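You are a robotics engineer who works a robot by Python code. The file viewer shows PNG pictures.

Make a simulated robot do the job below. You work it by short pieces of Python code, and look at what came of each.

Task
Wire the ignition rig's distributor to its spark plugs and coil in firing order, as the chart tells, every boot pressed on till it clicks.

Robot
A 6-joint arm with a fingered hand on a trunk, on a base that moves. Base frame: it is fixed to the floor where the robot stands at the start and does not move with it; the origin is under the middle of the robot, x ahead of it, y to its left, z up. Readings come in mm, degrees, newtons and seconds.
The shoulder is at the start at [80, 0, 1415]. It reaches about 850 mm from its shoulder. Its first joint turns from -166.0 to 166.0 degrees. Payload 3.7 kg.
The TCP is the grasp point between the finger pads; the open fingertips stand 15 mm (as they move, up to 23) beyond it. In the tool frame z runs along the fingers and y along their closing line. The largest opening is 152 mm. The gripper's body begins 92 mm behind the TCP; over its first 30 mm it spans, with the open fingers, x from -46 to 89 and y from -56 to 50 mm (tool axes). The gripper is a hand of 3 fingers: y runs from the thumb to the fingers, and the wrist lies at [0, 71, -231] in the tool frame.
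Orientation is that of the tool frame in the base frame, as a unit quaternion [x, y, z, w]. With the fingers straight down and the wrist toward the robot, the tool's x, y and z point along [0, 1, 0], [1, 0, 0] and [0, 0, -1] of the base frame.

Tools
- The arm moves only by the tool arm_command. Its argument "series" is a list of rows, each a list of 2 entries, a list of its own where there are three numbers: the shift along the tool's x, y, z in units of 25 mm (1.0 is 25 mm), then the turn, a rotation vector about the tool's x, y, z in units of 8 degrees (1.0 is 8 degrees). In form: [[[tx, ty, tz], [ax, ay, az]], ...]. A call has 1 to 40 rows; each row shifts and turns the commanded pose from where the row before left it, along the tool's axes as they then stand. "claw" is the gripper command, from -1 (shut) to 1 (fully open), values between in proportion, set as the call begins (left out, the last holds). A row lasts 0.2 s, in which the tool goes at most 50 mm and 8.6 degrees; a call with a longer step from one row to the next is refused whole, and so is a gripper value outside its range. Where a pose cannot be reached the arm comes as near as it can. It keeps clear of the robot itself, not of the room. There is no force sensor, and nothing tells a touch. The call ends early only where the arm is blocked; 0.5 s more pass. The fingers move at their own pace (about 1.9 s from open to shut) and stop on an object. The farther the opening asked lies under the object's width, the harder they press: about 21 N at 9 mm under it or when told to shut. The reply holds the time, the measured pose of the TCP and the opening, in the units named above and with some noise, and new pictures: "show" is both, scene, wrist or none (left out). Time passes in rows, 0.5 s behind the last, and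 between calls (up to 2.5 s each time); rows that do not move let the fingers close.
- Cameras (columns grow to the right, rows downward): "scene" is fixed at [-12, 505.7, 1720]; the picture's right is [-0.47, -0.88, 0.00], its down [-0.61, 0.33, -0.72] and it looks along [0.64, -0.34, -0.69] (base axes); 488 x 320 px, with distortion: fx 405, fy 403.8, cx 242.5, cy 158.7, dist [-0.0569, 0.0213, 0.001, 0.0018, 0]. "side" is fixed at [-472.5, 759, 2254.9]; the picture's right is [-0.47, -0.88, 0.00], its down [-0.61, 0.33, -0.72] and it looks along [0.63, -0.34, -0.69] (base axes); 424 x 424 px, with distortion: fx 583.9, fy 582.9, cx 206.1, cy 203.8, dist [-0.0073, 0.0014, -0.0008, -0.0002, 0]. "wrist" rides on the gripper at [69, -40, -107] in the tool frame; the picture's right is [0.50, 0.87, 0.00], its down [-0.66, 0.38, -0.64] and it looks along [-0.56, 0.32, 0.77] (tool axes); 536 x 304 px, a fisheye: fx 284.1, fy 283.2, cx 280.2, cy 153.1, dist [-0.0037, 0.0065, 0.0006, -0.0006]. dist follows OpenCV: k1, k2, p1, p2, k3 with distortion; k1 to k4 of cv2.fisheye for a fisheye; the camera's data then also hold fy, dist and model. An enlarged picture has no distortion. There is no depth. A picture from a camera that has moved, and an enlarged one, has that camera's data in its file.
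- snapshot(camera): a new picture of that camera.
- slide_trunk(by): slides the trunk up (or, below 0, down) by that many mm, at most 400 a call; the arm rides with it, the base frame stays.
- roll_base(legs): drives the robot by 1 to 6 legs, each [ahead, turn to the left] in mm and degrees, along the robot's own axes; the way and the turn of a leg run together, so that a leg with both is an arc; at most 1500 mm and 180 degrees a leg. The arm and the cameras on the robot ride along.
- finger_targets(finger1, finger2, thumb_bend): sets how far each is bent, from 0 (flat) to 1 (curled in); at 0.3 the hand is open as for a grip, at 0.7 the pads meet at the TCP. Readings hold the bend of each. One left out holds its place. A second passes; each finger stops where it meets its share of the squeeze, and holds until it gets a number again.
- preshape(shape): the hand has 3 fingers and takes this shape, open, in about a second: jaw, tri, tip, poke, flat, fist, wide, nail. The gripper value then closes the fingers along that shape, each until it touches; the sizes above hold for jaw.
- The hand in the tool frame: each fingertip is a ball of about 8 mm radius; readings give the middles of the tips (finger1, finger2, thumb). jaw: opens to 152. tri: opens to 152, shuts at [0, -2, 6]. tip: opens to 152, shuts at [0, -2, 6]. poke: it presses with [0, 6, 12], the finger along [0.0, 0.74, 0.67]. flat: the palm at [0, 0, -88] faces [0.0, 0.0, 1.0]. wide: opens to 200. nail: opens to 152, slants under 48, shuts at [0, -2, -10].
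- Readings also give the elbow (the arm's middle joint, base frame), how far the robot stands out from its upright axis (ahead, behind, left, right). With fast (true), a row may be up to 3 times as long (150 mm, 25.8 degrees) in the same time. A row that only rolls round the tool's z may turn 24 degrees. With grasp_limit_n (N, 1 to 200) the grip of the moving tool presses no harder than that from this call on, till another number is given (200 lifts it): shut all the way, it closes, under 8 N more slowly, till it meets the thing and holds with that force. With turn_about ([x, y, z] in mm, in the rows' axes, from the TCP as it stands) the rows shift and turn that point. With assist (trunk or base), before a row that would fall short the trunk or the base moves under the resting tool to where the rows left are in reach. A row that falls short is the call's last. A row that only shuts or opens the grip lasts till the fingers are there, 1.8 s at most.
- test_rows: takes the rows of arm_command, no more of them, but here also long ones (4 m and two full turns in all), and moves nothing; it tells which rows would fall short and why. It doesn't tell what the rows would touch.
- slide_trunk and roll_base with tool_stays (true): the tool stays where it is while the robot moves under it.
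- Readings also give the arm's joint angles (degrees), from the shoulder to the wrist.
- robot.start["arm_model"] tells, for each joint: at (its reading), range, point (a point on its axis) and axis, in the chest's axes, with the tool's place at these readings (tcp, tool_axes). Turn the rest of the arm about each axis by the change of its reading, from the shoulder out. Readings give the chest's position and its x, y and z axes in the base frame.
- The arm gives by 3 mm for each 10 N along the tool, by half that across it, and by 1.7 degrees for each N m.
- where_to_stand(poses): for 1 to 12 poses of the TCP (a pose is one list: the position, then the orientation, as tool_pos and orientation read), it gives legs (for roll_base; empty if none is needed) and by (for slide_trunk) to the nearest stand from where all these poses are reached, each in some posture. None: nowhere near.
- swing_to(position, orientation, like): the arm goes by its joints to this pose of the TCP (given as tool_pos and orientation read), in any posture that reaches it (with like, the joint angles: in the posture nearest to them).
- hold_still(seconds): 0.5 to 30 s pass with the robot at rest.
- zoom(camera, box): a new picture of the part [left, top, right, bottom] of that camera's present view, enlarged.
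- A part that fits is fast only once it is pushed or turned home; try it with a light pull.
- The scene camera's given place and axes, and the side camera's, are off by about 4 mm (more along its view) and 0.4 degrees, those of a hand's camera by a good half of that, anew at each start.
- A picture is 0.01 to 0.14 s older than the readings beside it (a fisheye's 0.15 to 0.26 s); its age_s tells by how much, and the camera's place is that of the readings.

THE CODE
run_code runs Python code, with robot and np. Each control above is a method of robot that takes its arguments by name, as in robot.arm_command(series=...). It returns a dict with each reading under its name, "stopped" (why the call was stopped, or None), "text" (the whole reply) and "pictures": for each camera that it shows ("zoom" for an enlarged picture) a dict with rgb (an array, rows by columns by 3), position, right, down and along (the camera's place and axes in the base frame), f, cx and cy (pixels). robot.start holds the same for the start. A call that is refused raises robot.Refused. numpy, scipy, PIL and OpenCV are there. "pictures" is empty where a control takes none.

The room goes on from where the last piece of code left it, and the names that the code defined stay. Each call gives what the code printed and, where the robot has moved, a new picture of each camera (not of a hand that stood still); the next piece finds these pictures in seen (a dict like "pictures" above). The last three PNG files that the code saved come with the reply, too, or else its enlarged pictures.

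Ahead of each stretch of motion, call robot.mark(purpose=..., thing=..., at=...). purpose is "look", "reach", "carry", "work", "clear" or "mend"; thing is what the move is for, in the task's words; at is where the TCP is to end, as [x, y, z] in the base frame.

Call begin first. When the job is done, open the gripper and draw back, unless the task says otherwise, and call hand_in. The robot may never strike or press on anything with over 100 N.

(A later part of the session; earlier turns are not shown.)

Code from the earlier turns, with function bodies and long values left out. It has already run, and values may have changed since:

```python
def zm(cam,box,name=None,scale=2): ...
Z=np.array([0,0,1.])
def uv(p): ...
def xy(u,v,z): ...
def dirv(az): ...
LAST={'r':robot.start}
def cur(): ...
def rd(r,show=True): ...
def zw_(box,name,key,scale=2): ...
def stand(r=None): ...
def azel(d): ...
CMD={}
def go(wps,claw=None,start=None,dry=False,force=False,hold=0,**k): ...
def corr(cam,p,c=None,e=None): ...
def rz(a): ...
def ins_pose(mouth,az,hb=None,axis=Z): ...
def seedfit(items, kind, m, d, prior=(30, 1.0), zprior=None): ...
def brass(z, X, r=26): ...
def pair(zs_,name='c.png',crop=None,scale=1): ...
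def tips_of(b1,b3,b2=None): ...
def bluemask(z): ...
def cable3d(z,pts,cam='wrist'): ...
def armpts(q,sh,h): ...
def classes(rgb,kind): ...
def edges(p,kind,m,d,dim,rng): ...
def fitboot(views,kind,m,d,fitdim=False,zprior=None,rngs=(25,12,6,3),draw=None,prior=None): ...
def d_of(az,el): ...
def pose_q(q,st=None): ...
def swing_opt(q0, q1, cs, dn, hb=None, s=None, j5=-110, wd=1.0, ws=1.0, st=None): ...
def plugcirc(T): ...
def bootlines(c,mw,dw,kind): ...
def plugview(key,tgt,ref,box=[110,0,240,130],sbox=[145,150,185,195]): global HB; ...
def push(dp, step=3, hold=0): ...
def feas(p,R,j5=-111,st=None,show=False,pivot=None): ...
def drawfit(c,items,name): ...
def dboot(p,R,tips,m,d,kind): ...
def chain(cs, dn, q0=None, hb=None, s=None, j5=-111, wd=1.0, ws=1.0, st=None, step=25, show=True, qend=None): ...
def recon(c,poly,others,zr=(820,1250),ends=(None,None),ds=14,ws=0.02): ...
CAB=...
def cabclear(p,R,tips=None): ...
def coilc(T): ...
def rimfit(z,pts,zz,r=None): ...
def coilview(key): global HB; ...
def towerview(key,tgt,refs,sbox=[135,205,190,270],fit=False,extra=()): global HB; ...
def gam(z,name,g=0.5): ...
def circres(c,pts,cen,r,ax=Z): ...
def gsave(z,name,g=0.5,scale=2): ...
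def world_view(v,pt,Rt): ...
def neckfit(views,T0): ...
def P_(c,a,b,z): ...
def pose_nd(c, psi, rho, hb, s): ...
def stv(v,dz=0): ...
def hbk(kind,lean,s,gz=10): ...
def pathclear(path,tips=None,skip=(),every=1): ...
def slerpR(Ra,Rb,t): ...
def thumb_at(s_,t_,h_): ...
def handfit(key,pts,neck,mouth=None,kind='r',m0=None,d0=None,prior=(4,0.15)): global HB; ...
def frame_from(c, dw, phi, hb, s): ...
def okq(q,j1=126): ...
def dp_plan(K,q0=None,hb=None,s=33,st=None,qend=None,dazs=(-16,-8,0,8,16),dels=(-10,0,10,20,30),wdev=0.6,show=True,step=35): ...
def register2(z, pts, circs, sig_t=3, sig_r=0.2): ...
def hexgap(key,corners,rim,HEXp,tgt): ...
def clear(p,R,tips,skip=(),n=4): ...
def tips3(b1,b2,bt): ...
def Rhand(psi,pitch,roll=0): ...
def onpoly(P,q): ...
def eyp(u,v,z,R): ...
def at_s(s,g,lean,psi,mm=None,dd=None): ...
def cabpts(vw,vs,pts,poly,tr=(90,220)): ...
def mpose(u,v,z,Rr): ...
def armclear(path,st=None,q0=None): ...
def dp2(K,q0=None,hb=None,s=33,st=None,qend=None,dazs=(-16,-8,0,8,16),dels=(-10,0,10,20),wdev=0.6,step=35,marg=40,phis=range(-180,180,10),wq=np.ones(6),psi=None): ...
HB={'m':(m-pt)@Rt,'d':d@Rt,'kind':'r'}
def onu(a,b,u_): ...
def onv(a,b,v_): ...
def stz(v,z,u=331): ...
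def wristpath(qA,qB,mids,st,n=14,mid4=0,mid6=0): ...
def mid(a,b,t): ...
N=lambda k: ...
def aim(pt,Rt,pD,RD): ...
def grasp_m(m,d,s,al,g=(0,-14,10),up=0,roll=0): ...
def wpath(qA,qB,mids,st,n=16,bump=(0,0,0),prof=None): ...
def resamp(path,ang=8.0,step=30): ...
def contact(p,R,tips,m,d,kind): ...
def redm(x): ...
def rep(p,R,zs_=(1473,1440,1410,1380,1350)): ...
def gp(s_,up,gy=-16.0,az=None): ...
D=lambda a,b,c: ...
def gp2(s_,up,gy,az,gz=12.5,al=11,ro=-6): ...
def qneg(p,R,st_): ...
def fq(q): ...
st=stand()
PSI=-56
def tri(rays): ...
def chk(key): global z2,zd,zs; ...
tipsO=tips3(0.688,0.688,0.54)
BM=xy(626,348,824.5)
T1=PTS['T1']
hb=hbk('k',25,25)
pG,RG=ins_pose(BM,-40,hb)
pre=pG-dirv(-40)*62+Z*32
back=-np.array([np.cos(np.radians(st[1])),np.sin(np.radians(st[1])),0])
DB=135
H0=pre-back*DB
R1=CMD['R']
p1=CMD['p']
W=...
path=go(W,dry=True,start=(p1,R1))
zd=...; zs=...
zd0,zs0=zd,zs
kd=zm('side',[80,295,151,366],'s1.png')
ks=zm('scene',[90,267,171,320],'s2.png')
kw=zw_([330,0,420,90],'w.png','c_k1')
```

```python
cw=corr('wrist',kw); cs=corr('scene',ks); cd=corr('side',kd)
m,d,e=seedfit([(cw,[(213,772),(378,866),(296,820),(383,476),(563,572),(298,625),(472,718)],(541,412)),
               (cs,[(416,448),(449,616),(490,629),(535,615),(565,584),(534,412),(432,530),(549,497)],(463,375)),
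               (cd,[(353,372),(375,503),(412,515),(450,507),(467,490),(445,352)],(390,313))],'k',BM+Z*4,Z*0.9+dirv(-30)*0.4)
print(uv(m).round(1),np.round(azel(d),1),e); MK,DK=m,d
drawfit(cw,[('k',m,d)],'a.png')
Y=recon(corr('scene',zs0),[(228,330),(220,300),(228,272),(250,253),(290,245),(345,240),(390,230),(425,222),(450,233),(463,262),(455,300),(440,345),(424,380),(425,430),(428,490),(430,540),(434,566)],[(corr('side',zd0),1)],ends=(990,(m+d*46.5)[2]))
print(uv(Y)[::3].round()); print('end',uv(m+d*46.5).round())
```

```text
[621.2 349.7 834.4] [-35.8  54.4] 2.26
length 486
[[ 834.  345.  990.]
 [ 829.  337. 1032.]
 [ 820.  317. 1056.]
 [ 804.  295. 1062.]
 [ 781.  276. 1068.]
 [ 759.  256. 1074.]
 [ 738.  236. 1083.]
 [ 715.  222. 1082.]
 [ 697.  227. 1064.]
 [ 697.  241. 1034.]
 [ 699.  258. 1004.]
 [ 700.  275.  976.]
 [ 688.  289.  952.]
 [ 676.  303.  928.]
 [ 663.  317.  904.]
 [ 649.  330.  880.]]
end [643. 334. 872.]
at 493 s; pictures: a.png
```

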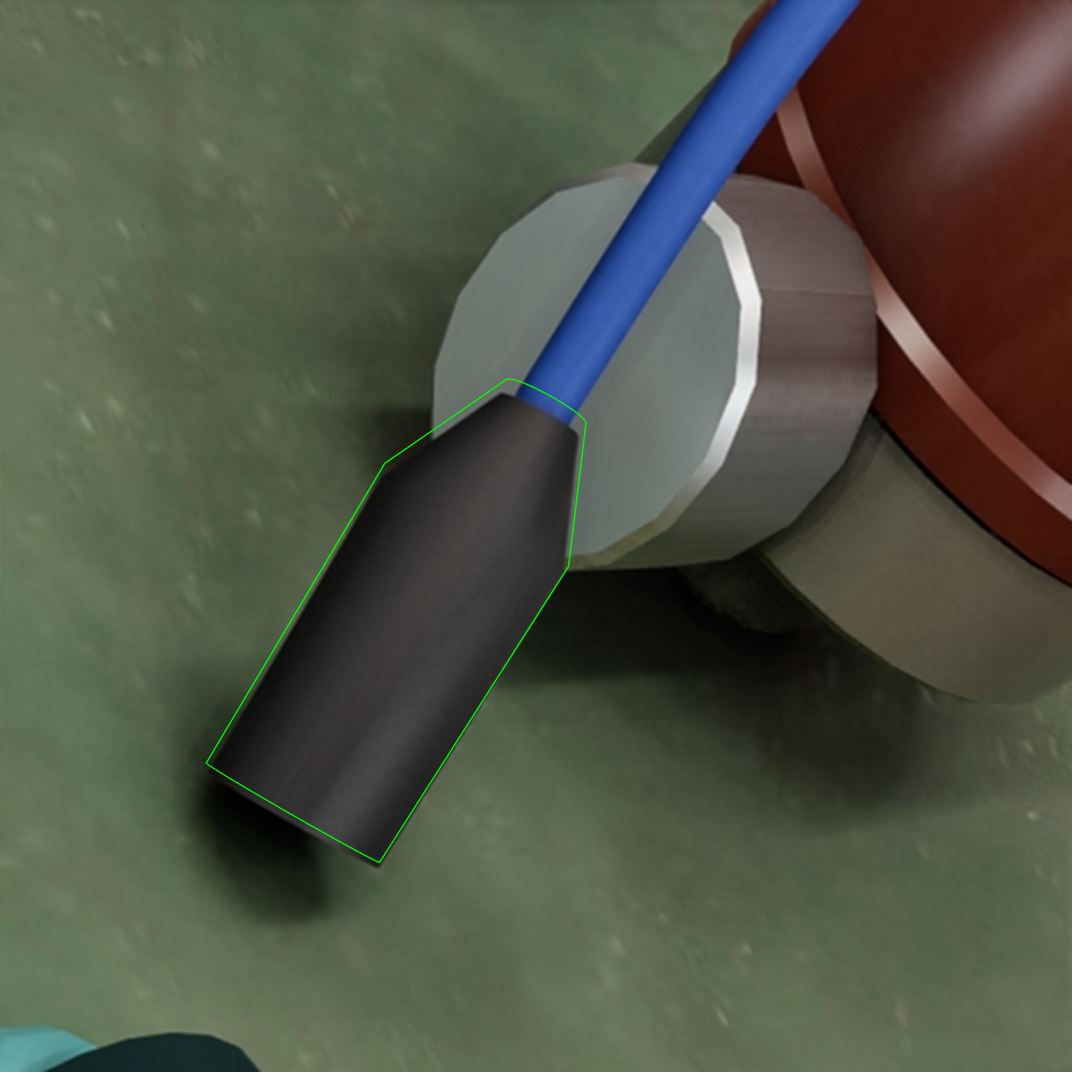

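```python
CAB['c']=Y
hb=hbk('k',8,24,gz=10.5)
for psi in (-50,-40,-30):
    p,R=ins_pose(MK,psi,hb,axis=DK); print(psi,uv(p).round(),np.round(azel(R[:,2])),np.round(azel(R[:,1])),clear(p,R,tipsO,n=3))
for v in (150,130,115,90):
    for z in (1473,1429):
        s_=stz(v,z)
        g=lambda pr:(lambda q:None if q is None else q.round().astype(int).tolist())(qneg(*pr,s_))
        print(v,z,'G-40',g(ins_pose(MK,-40,hb,axis=DK)),'| I-40 +25',g(ins_pose(T1+Z*25,-40,hb)),'-30',g(ins_pose(T1-Z*30,-40,hb)),'mid',g(ins_pose(xy(600,290,955),-40,hb)))
```

```text
-50 [617. 338. 864.] [-59. -42.] [-140.   10.] {'board': 19.0, 'table': 25.0, 'vac': 29.2}
-40 [617. 335. 862.] [-43. -43.] [-130.    3.] {'board': 16.2, 'table': 22.2, 'vac': 24.7}
-30 [618. 331. 860.] [-26. -43.] [-120.   -4.] {'board': 12.4, 'table': 18.4, 'vac': 20.2}
150 1473 G-40 [27, -1, 74, -59, -53, -155] | I-40 +25 [22, -17, 88, -91, -68, -156] -30 [22, -12, 69, -96, -69, -142] mid [9, -7, 78, -87, -81, -157]
150 1429 G-40 [27, -3, 87, -54, -59, -166] | I-40 +25 [22, -20, 100, -87, -68, -166] -30 [22, -16, 84, -92, -68, -154] mid [9, -10, 91, -85, -81, -167]
130 1473 G-40 [25, 2, 71, -60, -54, -154] | I-40 +25 [20, -14, 85, -90, -70, -157] -30 [20, -9, 66, -95, -71, -143] mid [8, -4, 75, -87, -81, -157]
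130 1429 G-40 [25, 0, 84, -54, -60, -164] | I-40 +25 [20, -17, 98, -87, -71, -167] -30 [20, -13, 82, -91, -70, -154] mid [8, -7, 88, -85, -82, -167]
115 1473 G-40 [24, 5, 68, -60, -55, -153] | I-40 +25 [19, -12, 84, -90, -72, -157] -30 [19, -6, 64, -94, -72, -143] mid [8, -1, 72, -86, -81, -156]
115 1429 G-40 [24, 2, 81, -55, -61, -163] | I-40 +25 [19, -15, 96, -86, -72, -168] -30 [19, -11, 80, -90, -72, -155] mid [8, -4, 85, -85, -82, -167]
90 1473 G-40 [23, 9, 62, -61, -56, -150] | I-40 +25 [17, -8, 80, -89, -73, -158] -30 [17, -2, 60, -93, -74, -143] mid [8, 3, 67, -86, -82, -156]
90 1429 G-40 [23, 6, 76, -55, -62, -161] | I-40 +25 [17, -11, 93, -86, -74, -168] -30 [17, -7, 77, -90, -73, -155] mid [8, 0, 81, -85, -83, -166]
at 493 s; pictures: none, as the robot has not moved
```

```python
robot.mark(purpose='reach',thing='black boot of lead 1',at=pre.round().tolist())
r=robot.roll_base(legs=[[-135,0]]); LAST['r']=r; rd(r); st=stand(); print(uv(st[0]).round(),st[1])
CMD['p'],CMD['R']=cur()
kw=zw_([230,0,400,170],'w.png','c_k2')
```

```text
t 495.2 stop None pos [400.2, 550.0, 887.8] uv [561.51 383.88 887.8 ] q [4.7, 13.7, 0.0, 56.5, -74.2, -78.3, -146.0] bend [0.65, 0.65, 0.56] tips [[14.5, 8.7, 6.3], [-15.5, 9.8, 7.2], [-0.1, -35.1, 6.5]] w 31.5 chest [305.5, 146.0, 1428.9] base [308.1, 150.4, 110.7]
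[ 335.  115. 1429.] 111.00871504446097
at 495 s; pictures: scene, wrist, side, w.png
```

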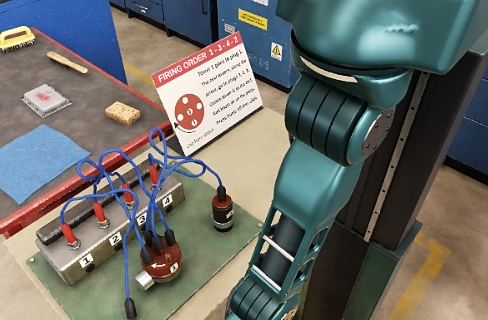

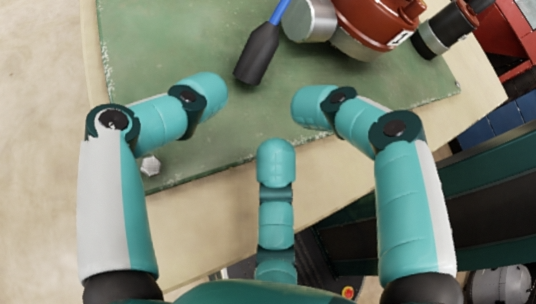

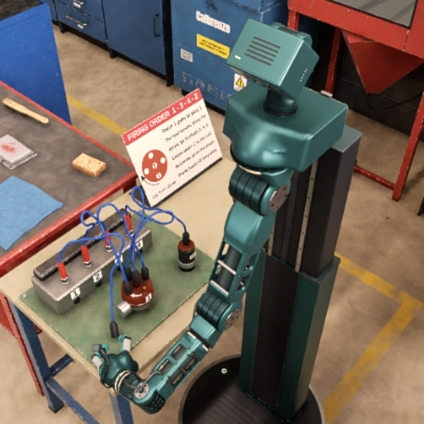

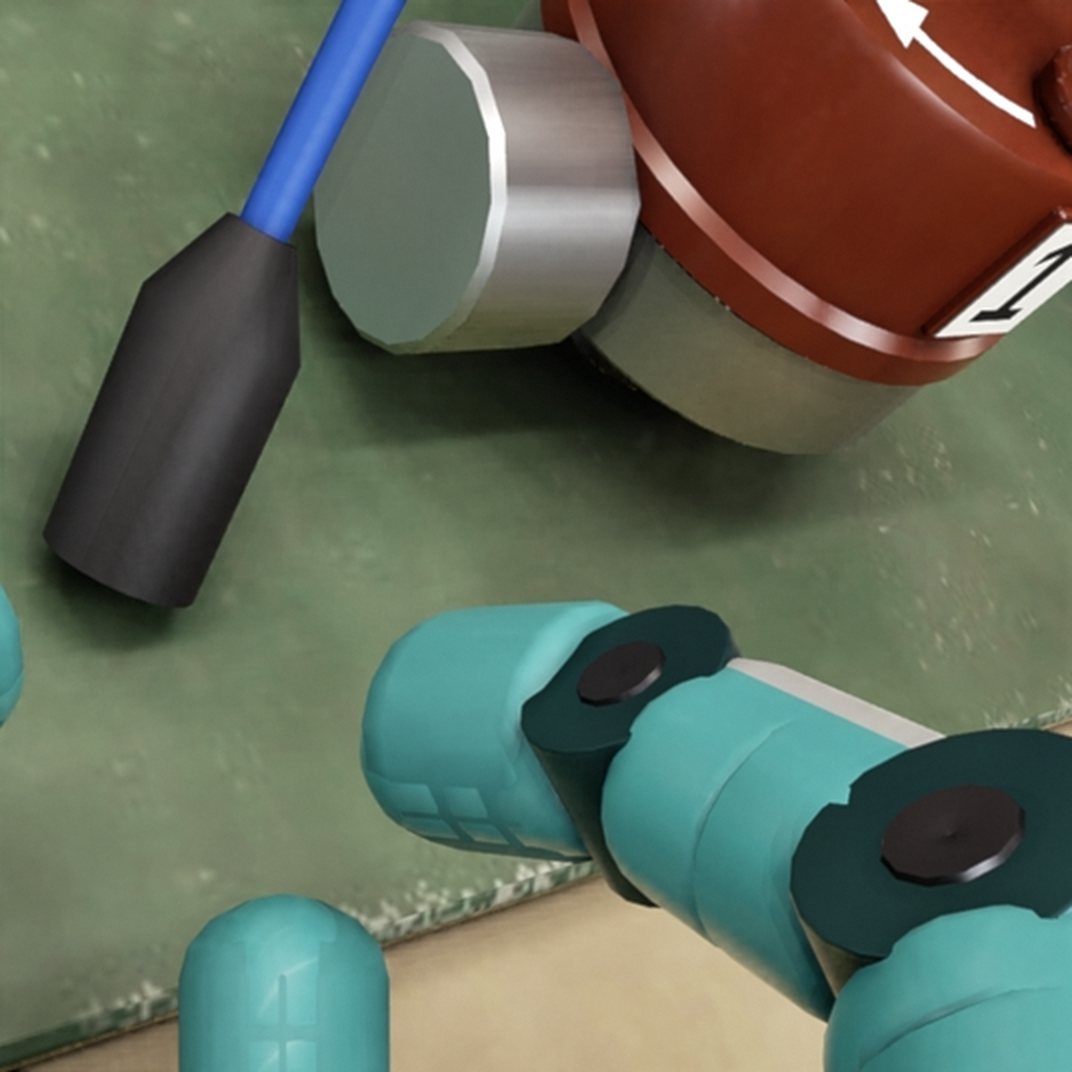

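```python
cw2=corr('wrist',kw)
IT=[(cw2,[(43,535),(70,564),(120,590),(160,605),(193,605),(143,284),(301,366),(93,410),(247,485)],(263,228)),
    (cw,[(213,772),(378,866),(296,820),(383,476),(563,572),(298,625),(472,718)],(541,412))]
m,d,e=seedfit(IT[:1],'k',MK,DK,prior=(3,0.1)); print(uv(m).round(1),np.round(azel(d),1),e)
m,d,e=seedfit(IT,'k',MK,DK); print(uv(m).round(1),np.round(azel(d),1),e); MK,DK=m,d
drawfit(cw2,[('k',m,d)],'a.png')
hb=hbk('k',8,24,gz=10.5); hb['m']=hb['m']+np.array([0,-2.0,0])
pG,RG=ins_pose(MK,-40,hb,axis=DK)
robot.mark(purpose='reach',thing='black boot of lead 1',at=pG.round().tolist())
r=robot.finger_targets(finger1=0.688,finger2=0.688,thumb_bend=0.54); LAST['r']=r; rd(r)
p0,R0c=CMD['p'],CMD['R']
W=[(pG-RG[:,2]*48,slerpR(R0c,RG,0.8),20),(pG-RG[:,2]*26,RG,15)]
if go(W,start=(p0,R0c)):
    kw=zw_([190,20,350,180],'w.png','c_k3')
```

```text
[623.9 350.4 831.8] [-34.5  54.2] 0.38
[616.9 358.3 841.2] [-39.2  44.8] 3.28
t 496.2 stop None pos [399.7, 547.9, 887.6] uv [560.33 382.07 887.6 ] q [4.7, 13.7, 0.0, 56.5, -74.2, -78.3, -146.0] bend [0.68, 0.68, 0.54] tips [[9.5, 5.8, 5.8], [-9.7, 5.8, 7.0], [0.6, -38.8, 5.8]] w 30.8 chest [306.0, 145.4, 1428.8] base [308.1, 150.5, 110.7]
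rows 5 nan 0 min [   5.   -1.   56.  -74.  -78. -169.] max [  25.   14.   95.  -43.  -65. -146.] end [  25.   -1.   95.  -43.  -65. -169.] maxstep 14.0
t 497.5 stop None pos [448.4, 530.6, 886.9] uv [600.41 349.44 886.9 ] q [24.6, -0.4, 0.0, 94.9, -43.3, -64.9, -168.8] bend [0.68, 0.68, 0.54] tips [[9.5, 5.8, 5.8], [-9.7, 5.8, 7.0], [0.6, -38.8, 5.8]] w 30.8 chest [306.4, 145.4, 1428.8] base [308.1, 150.5, 110.7]
   err uv [-1.99, 0.91, -0.73] rot(tool) [0.04, -0.27, 0.03]
at 498 s; pictures: scene, wrist, side, a.png, w.png
```

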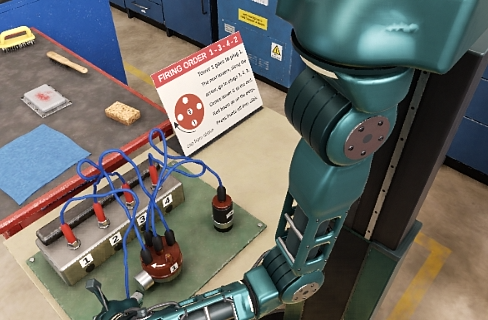

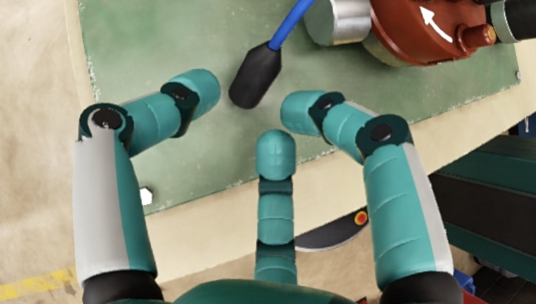

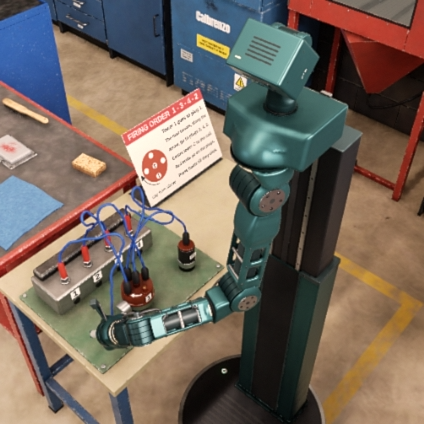

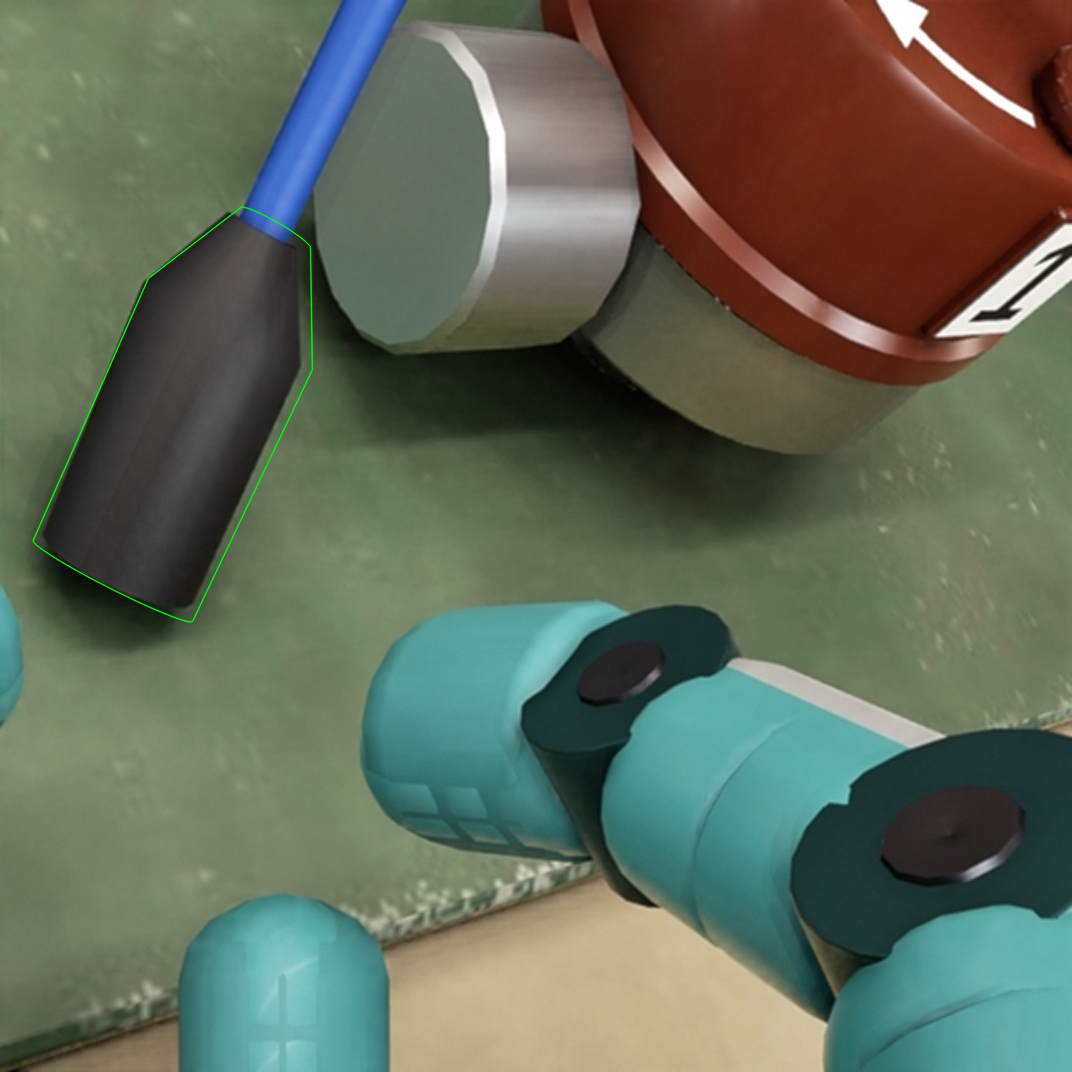

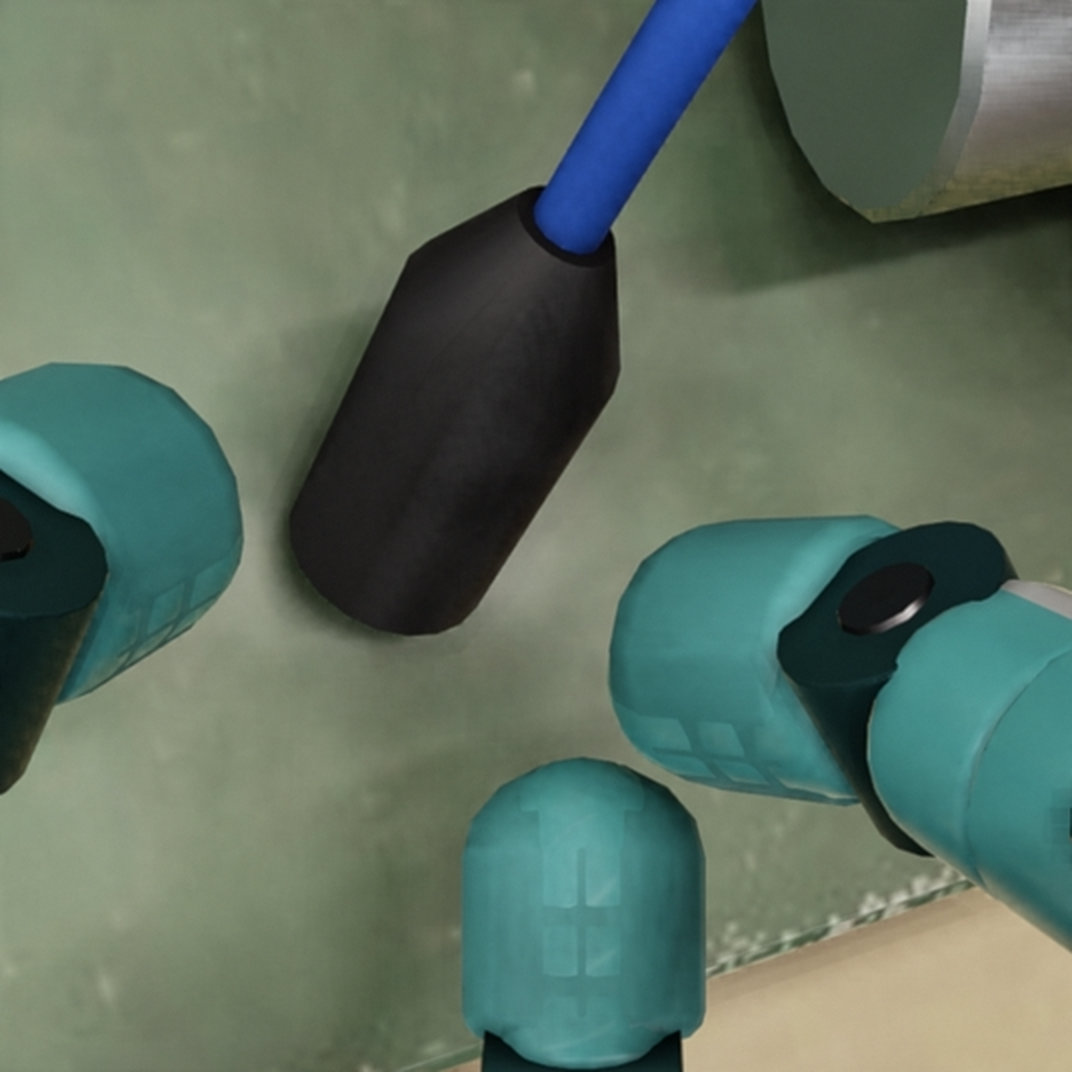

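```python
cw3=corr('wrist',kw)
it3=(cw3,[(410,256),(350,388),(296,503),(289,530),(300,570),(330,605),(372,628),(412,635),(452,629),(477,605),(545,497),(616,385),(620,355)],(567,226))
m,d,e=seedfit([it3],'k',xy(623.9,350.4,831.8),d_of(-34.5,54.2),prior=(4,0.1)); print(uv(m).round(1),np.round(azel(d),1),e)
drawfit(cw3,[('k',m,d)],'a.png'); MK,DK=m,d
pm,Rm=cur(); print('in tool',(Rm.T@(m-pm)).round(1),(Rm.T@d).round(3))
hb=hbk('k',10,24,gz=10.5); hb['m']=hb['m']+np.array([0,-2.0,0])
pG,RG=ins_pose(MK,-40,hb,axis=DK); print(uv(pG).round(1),np.round(azel(RG[:,2])),clear(pG,RG,tipsO),contact(pG,RG,tipsO,MK,DK,'k'))
```

```text
[622.1 347.3 827.1] [-35.   53.1] 0.5
in tool [-21.  -13.2  58.6] [ 0.96 -0.04 -0.29]
[617.5 330.7 855.1] [-44. -47.] {'board': 10.0, 'table': 16.0, 'vac': 20.2, 'chart': 44.0} (np.float64(2.3), 36, 25, [-121, -3])
at 498 s; pictures: a.png
```

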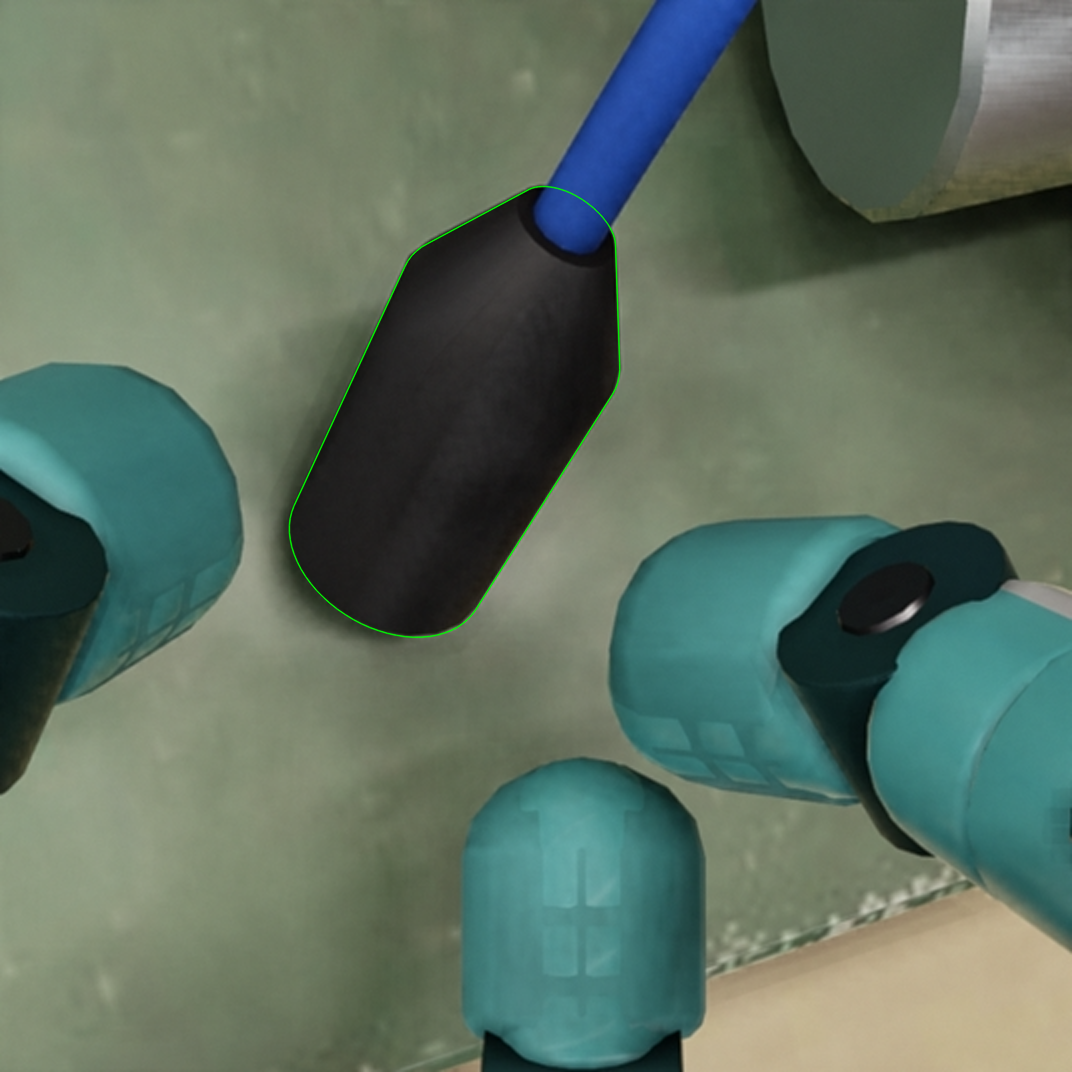

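```python
pm,Rm=cur(); pc,Rc=aim(pm,Rm,pG,RG)
if go([(pc-Rc[:,2]*28,Rc,12),(pc-Rc[:,2]*11,Rc,9)],start=(CMD['p'],CMD['R'])):
    kw=zw_([190,40,350,200],'w.png','c_k4')
    pm,Rm=cur(); drawfit(corr('wrist',kw),[('k',MK,DK)],'a.png')
```

```text
rows 3 nan 0 min [  23.   -1.   85.  -50.  -65. -169.] max [  25.    2.   95.  -43.  -62. -166.] end [  25.    1.   85.  -50.  -62. -166.] maxstep 7.0
t 498.6 stop None pos [466.9, 524.6, 862.0] uv [615.82 337.58 862.  ] q [24.5, 1.7, 0.0, 83.9, -50.6, -62.0, -165.3] bend [0.68, 0.68, 0.54] tips [[9.5, 5.8, 5.8], [-9.7, 5.8, 7.0], [0.6, -38.8, 5.8]] w 30.8 chest [306.1, 145.4, 1428.8] base [308.1, 150.5, 110.7]
   err uv [1.81, 2.54, -1.76] rot(tool) [0.06, -0.09, 0.1]
at 499 s; pictures: scene, wrist, side, w.png, a.png
```

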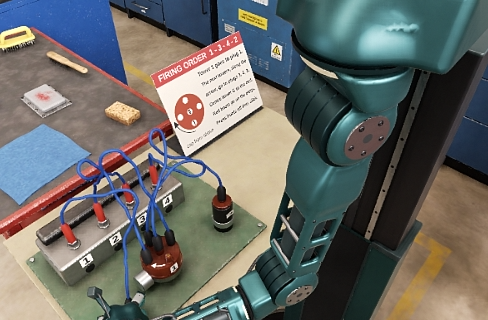

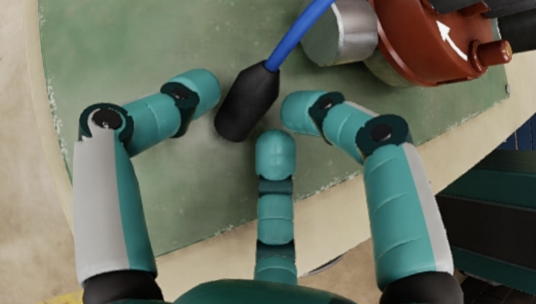

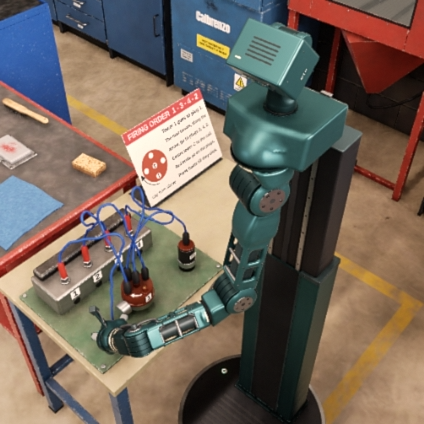

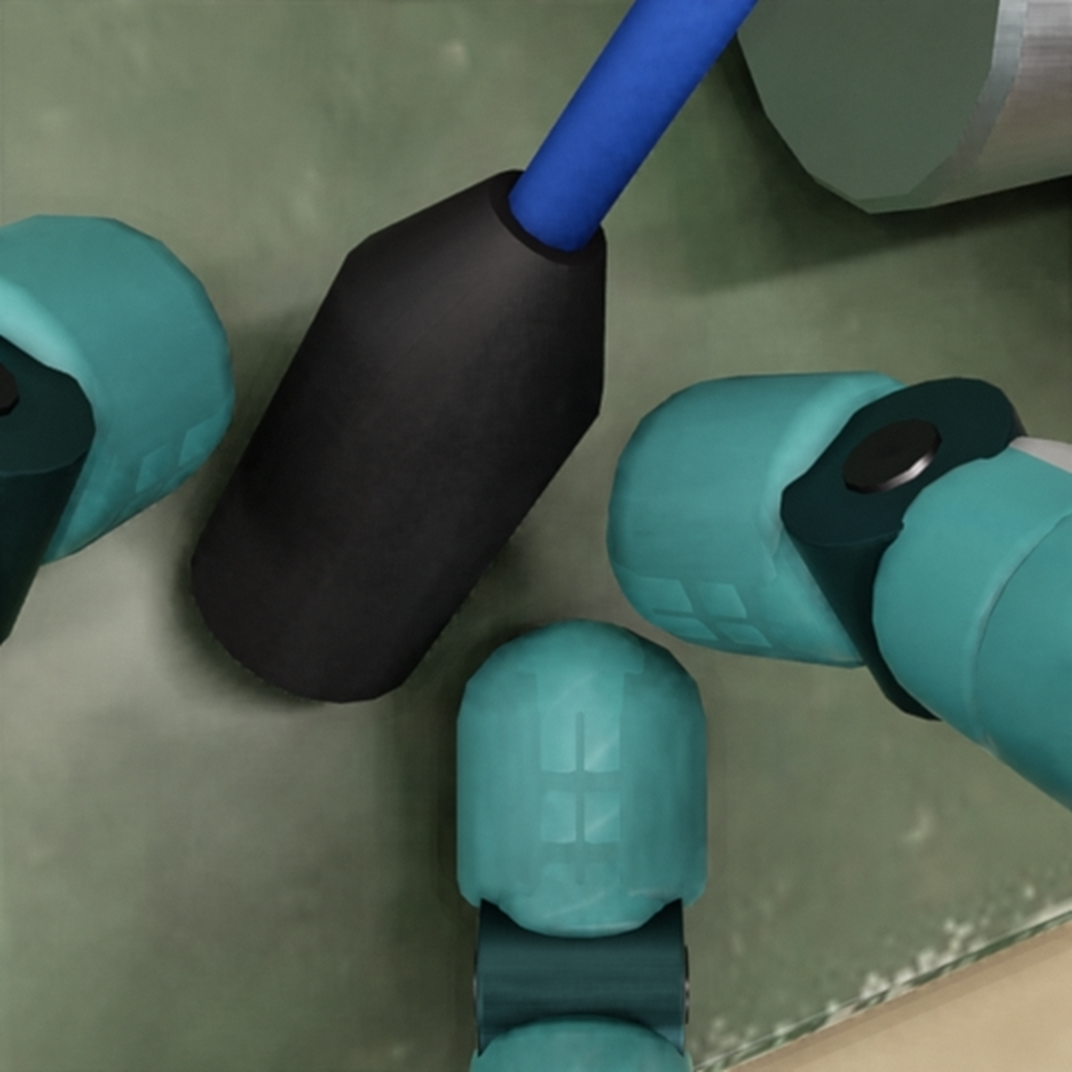

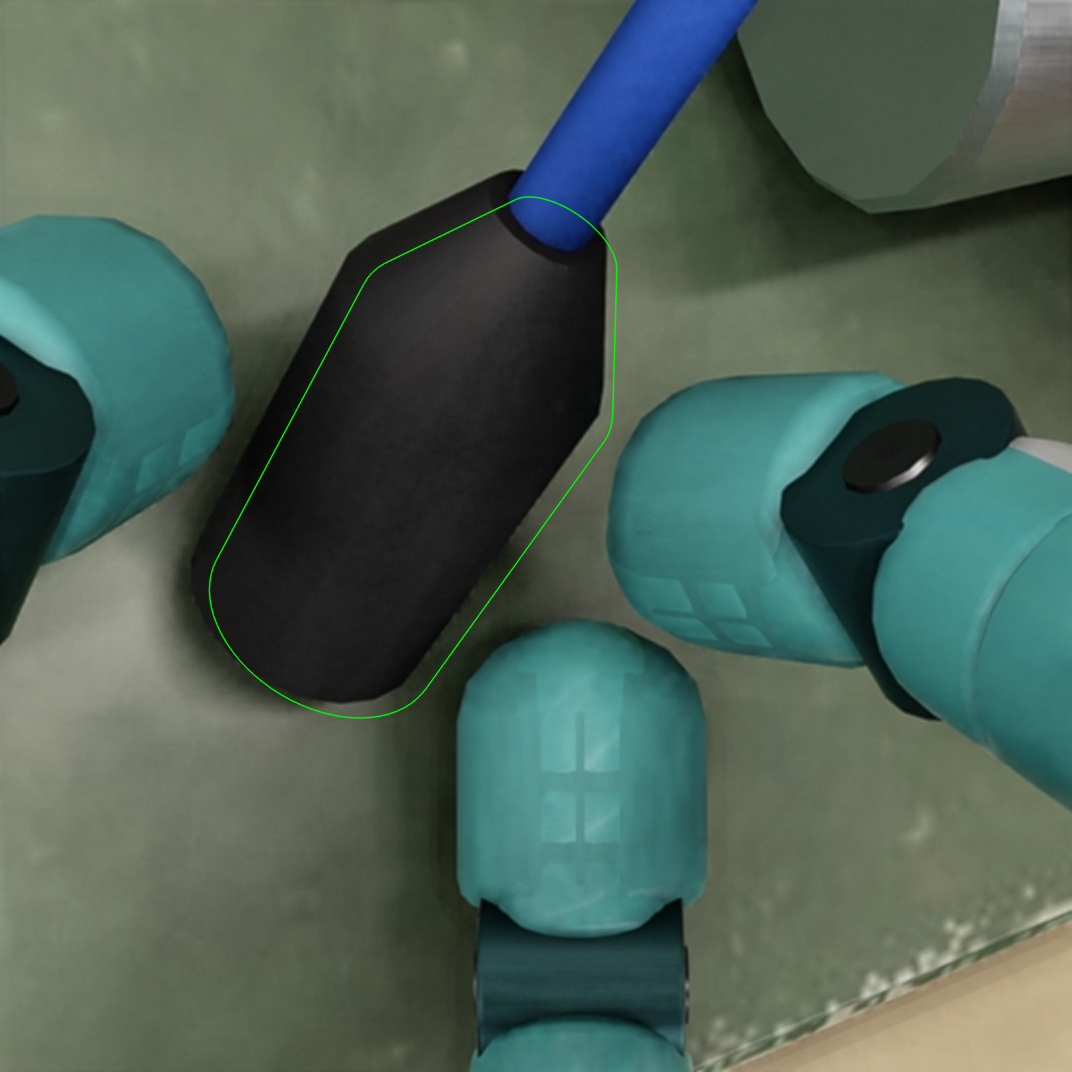

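```python
pm,Rm=cur()
handfit('c_k4',[(346,256),(270,408),(200,540),(191,575),(200,620),(235,662),(285,692),(335,702),(378,698),(405,683),(500,550),(598,413),(604,385)],(549,217),kind='k',m0=Rm.T@(MK-pm),d0=Rm.T@DK,prior=(5,0.15))
print(HB['m']+HB['d']*24)
```

```text
m [-22.2 -15.9  21.7] d [0.984, -0.002, -0.18] lean 10.4 yaw -0.1 e 0.66 [[34.0, 24.0, -9.9], [14.9, 24.9, -12.2], [25.4, 25.6, -11.5]]
[  1.36 -15.98  17.38]
at 499 s; pictures: a.png
```

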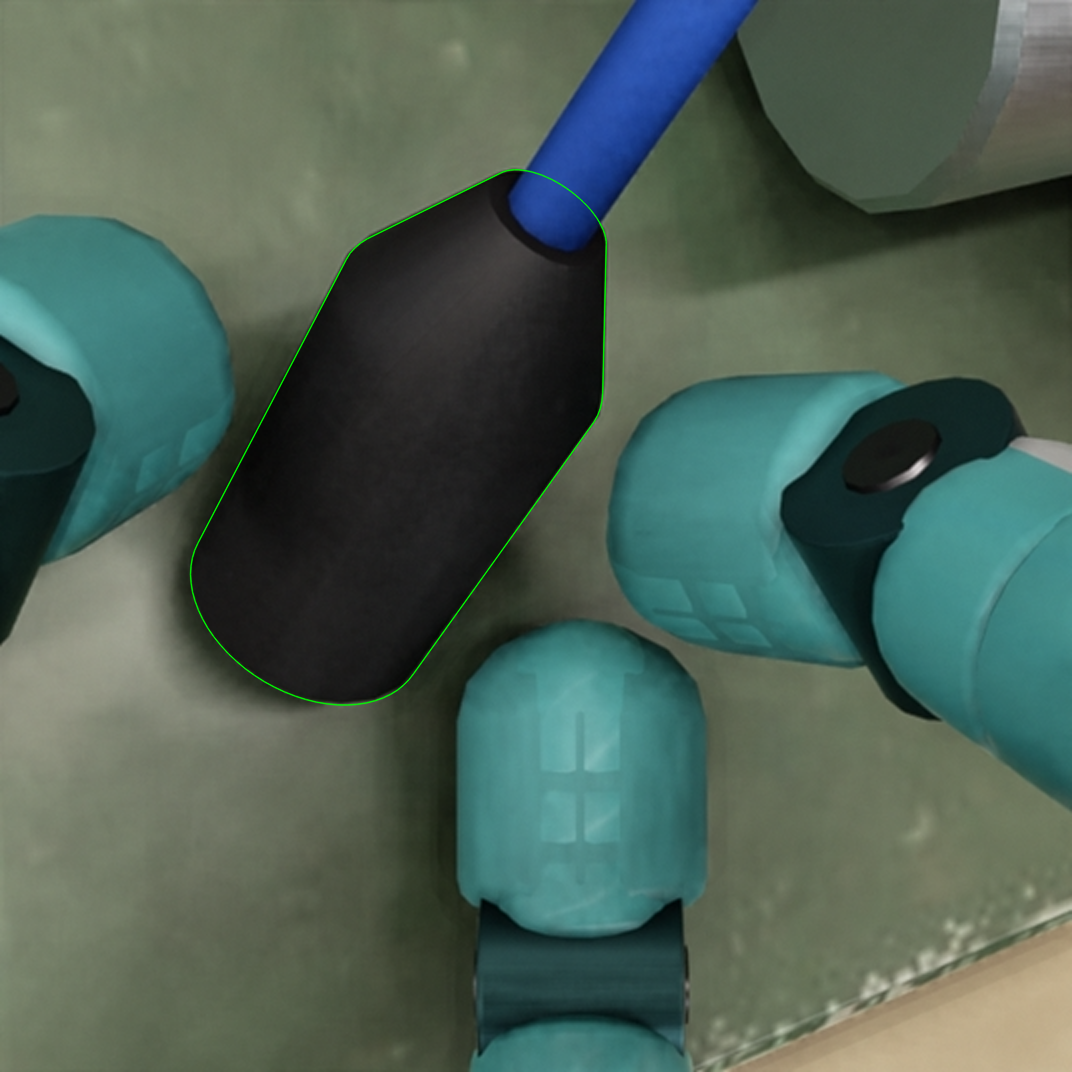

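```python
pm,Rm=cur(); MK=pm+Rm@HB['m']; DK=Rm@HB['d']
hb=hbk('k',7.5,23.5,gz=9.5)
hz=Rm[:,2]-DK*(Rm[:,2]@DK)
d_=hb['d']; f_=np.array([0,0,1.])-d_*d_[2]; f_/=np.linalg.norm(f_); hz/=np.linalg.norm(hz)
RG=np.stack([DK,hz,np.cross(DK,hz)],1)@np.stack([d_,f_,np.cross(d_,f_)],1).T; pG=MK-RG@hb['m']
pc,Rc=aim(pm,Rm,pG,RG); print((Rm.T@(pG-pm)).round(1),clear(pG,RG,tipsO))
if go([(pc,Rc,4)],start=(CMD['p'],CMD['R'])):
    kw=zw_([190,40,350,200],'b.png','c_k5')
    r=robot.finger_targets(thumb_bend=0.74); LAST['r']=r; rd(r)
    kw=zw_([190,40,350,200],'w.png','c_k6')
```

```text
[ 0.4 -0.5  8. ] {'board': 11.0, 'table': 17.0, 'vac': 21.4, 'chart': 44.0}
rows 3 nan 0 min [  24.    1.   81.  -54.  -62. -166.] max [  25.    2.   85.  -50.  -61. -164.] end [  24.    2.   81.  -54.  -61. -164.] maxstep 1.0
t 499.6 stop None pos [471.8, 519.6, 858.4] uv [618.76 331.23 858.4 ] q [24.1, 1.9, 0.0, 80.8, -54.4, -61.0, -163.2] bend [0.68, 0.68, 0.54] tips [[9.5, 5.8, 5.8], [-9.7, 5.8, 7.0], [0.6, -38.8, 5.8]] w 30.8 chest [306.0, 145.8, 1428.8] base [308.1, 150.5, 110.7]
   err uv [0.23, -0.18, 0.15] rot(tool) [0.18, 0.04, 0.24]
t 500.8 stop None pos [470.4, 520.1, 859.4] uv [617.61 332.17 859.4 ] q [24.0, 1.8, 0.0, 80.9, -54.4, -61.1, -163.1] bend [0.68, 0.68, 0.66] tips [[10.6, 7.1, 6.0], [-10.7, 6.9, 6.4], [-0.4, -26.4, 11.0]] w 19.6 chest [305.9, 145.7, 1428.8] base [308.1, 150.5, 110.7]
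at 501 s; pictures: scene, wrist, side, b.png, w.png
```

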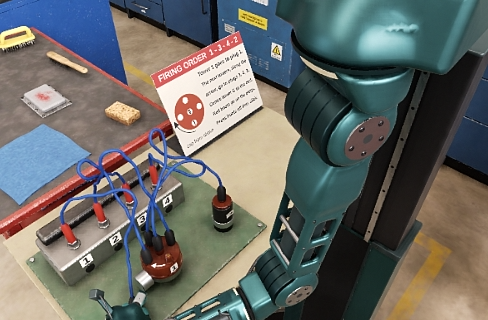

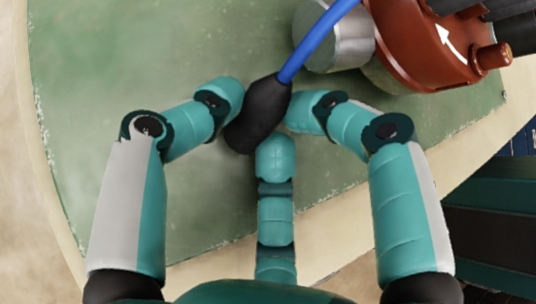

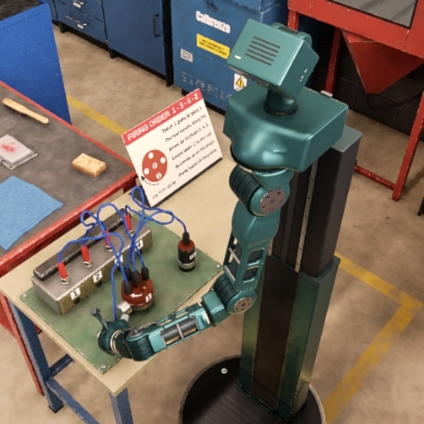

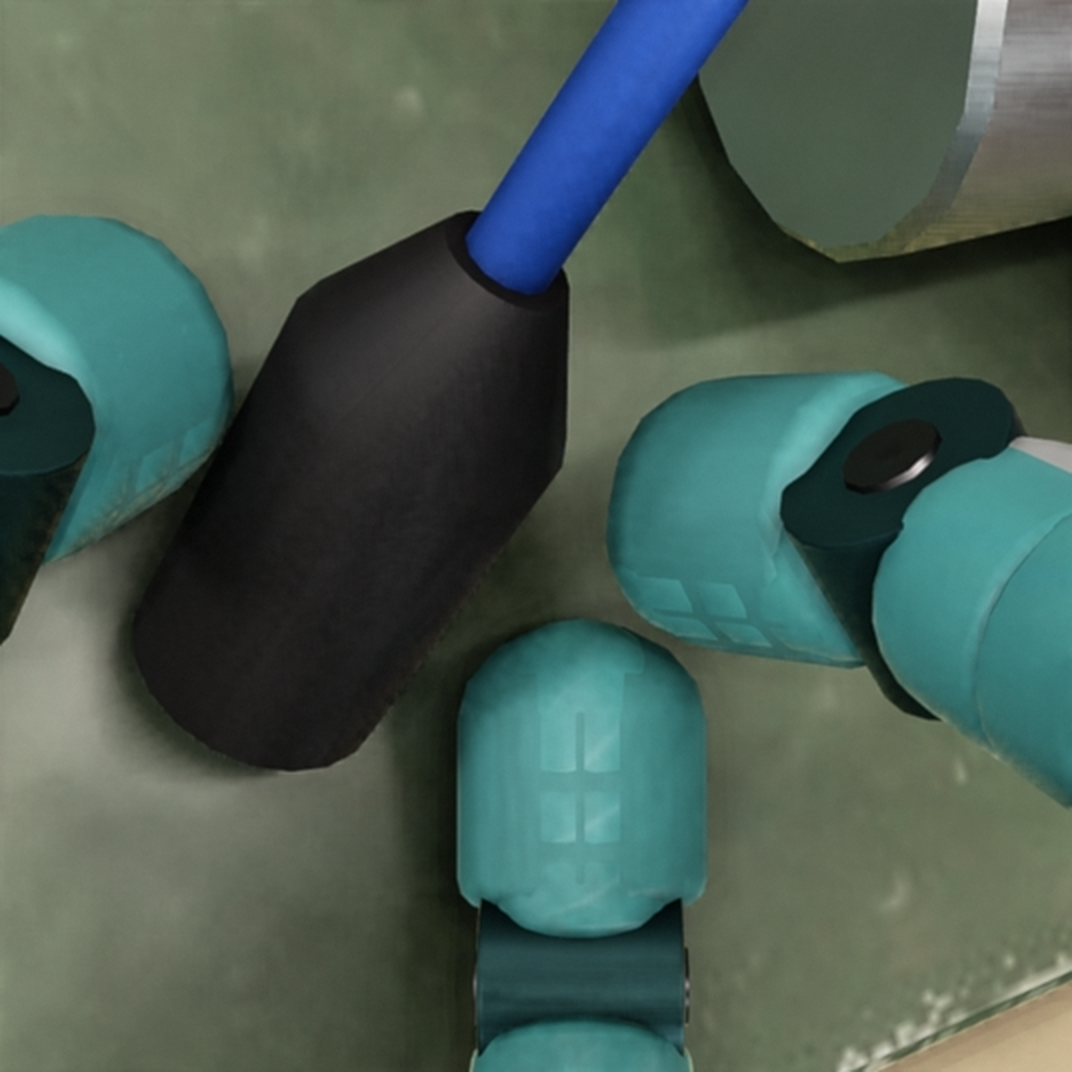

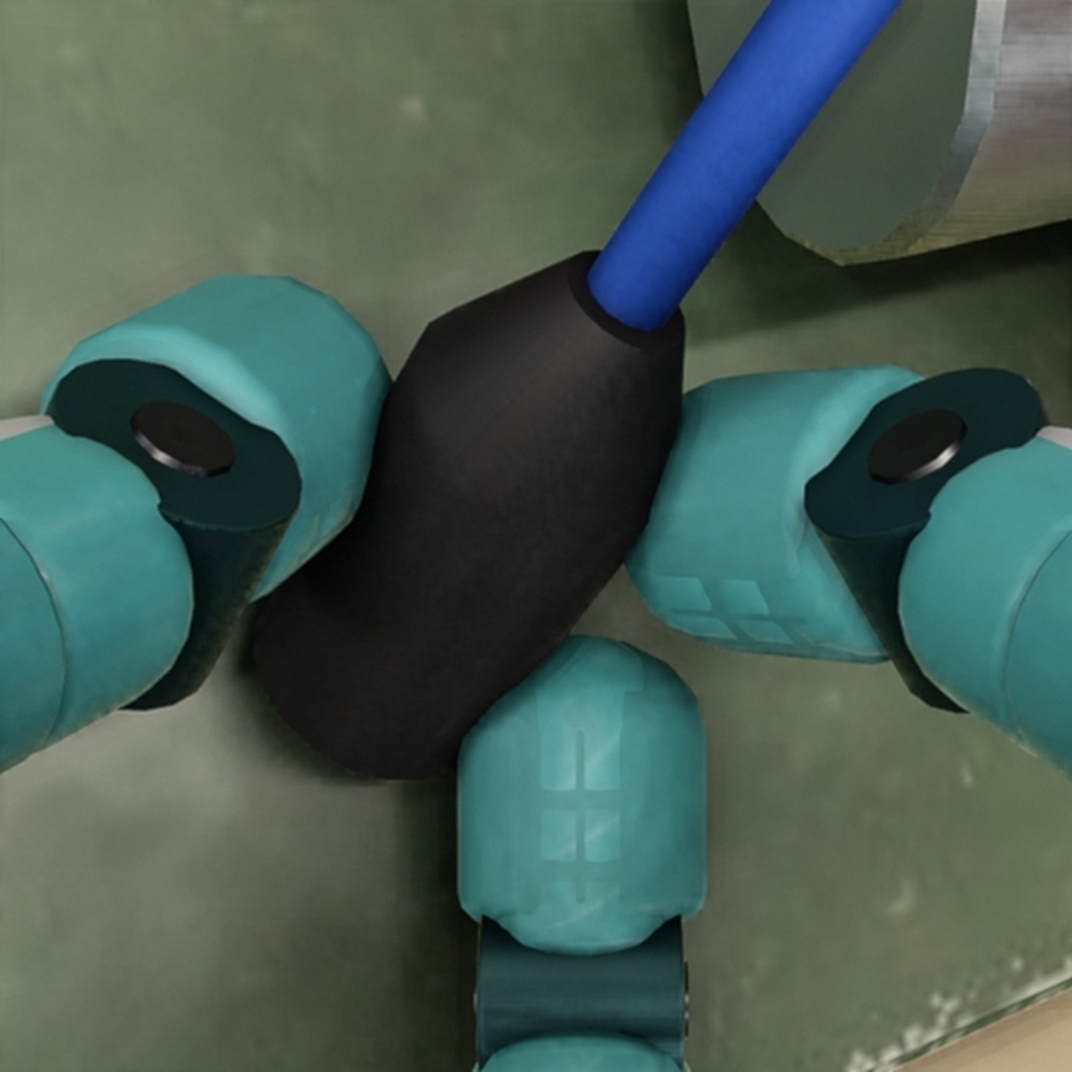

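```python
handfit('c_k6',[(428,324),(398,378),(272,600),(255,640),(258,675),(285,722),(335,762),(385,779),(425,778),(595,602),(625,560),(683,395)],(628,300),kind='k',m0=np.array([-23,-8,13.]),d0=hb['d'],prior=(5,0.15))
print(HB['m']+HB['d']*24)
pm,Rm=cur(); print('mouth',uv(pm+Rm@HB['m']).round(),np.round(azel(Rm@HB['d'])))
for z in (1429,1460):
    s_=stz(115,z,335)
    print(z,[qneg(*ins_pose(M,ps,axis=ax),s_).round().tolist() for M,ps,ax in ((xy(612,335,880),-40,d_of(-35,62)),(xy(600,295,945),-40,d_of(-30,75)),(xy(612,245,960),-40,d_of(-30,86)),(T1+Z*20,-40,Z),(T1-Z*30,-40,Z))])
```

```text
m [-22.   -8.8  15.2] d [0.981, -0.015, -0.193] lean 11.2 yaw -0.9 e 0.49 [[33.5, 16.7, -2.8], [12.6, 17.2, -6.5], [22.3, 17.3, 0.0]]
[ 1.54 -9.18 10.6 ]
mouth [619. 340. 832.] [-33.  57.]
1429 [[20.0, -0.0, 91.0, -57.0, -69.0, -167.0], [13.0, -6.0, 101.0, -68.0, -79.0, -174.0], [14.0, -12.0, 100.0, -79.0, -77.0, -171.0], [19.0, -14.0, 97.0, -84.0, -72.0, -167.0], [19.0, -11.0, 83.0, -88.0, -71.0, -155.0]]
1460 [[20.0, 1.0, 83.0, -60.0, -65.0, -161.0], [13.0, -5.0, 93.0, -69.0, -76.0, -168.0], [14.0, -11.0, 92.0, -80.0, -75.0, -164.0], [19.0, -13.0, 89.0, -86.0, -71.0, -160.0], [19.0, -8.0, 73.0, -90.0, -71.0, -147.0]]
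at 501 s; pictures: a.png
```

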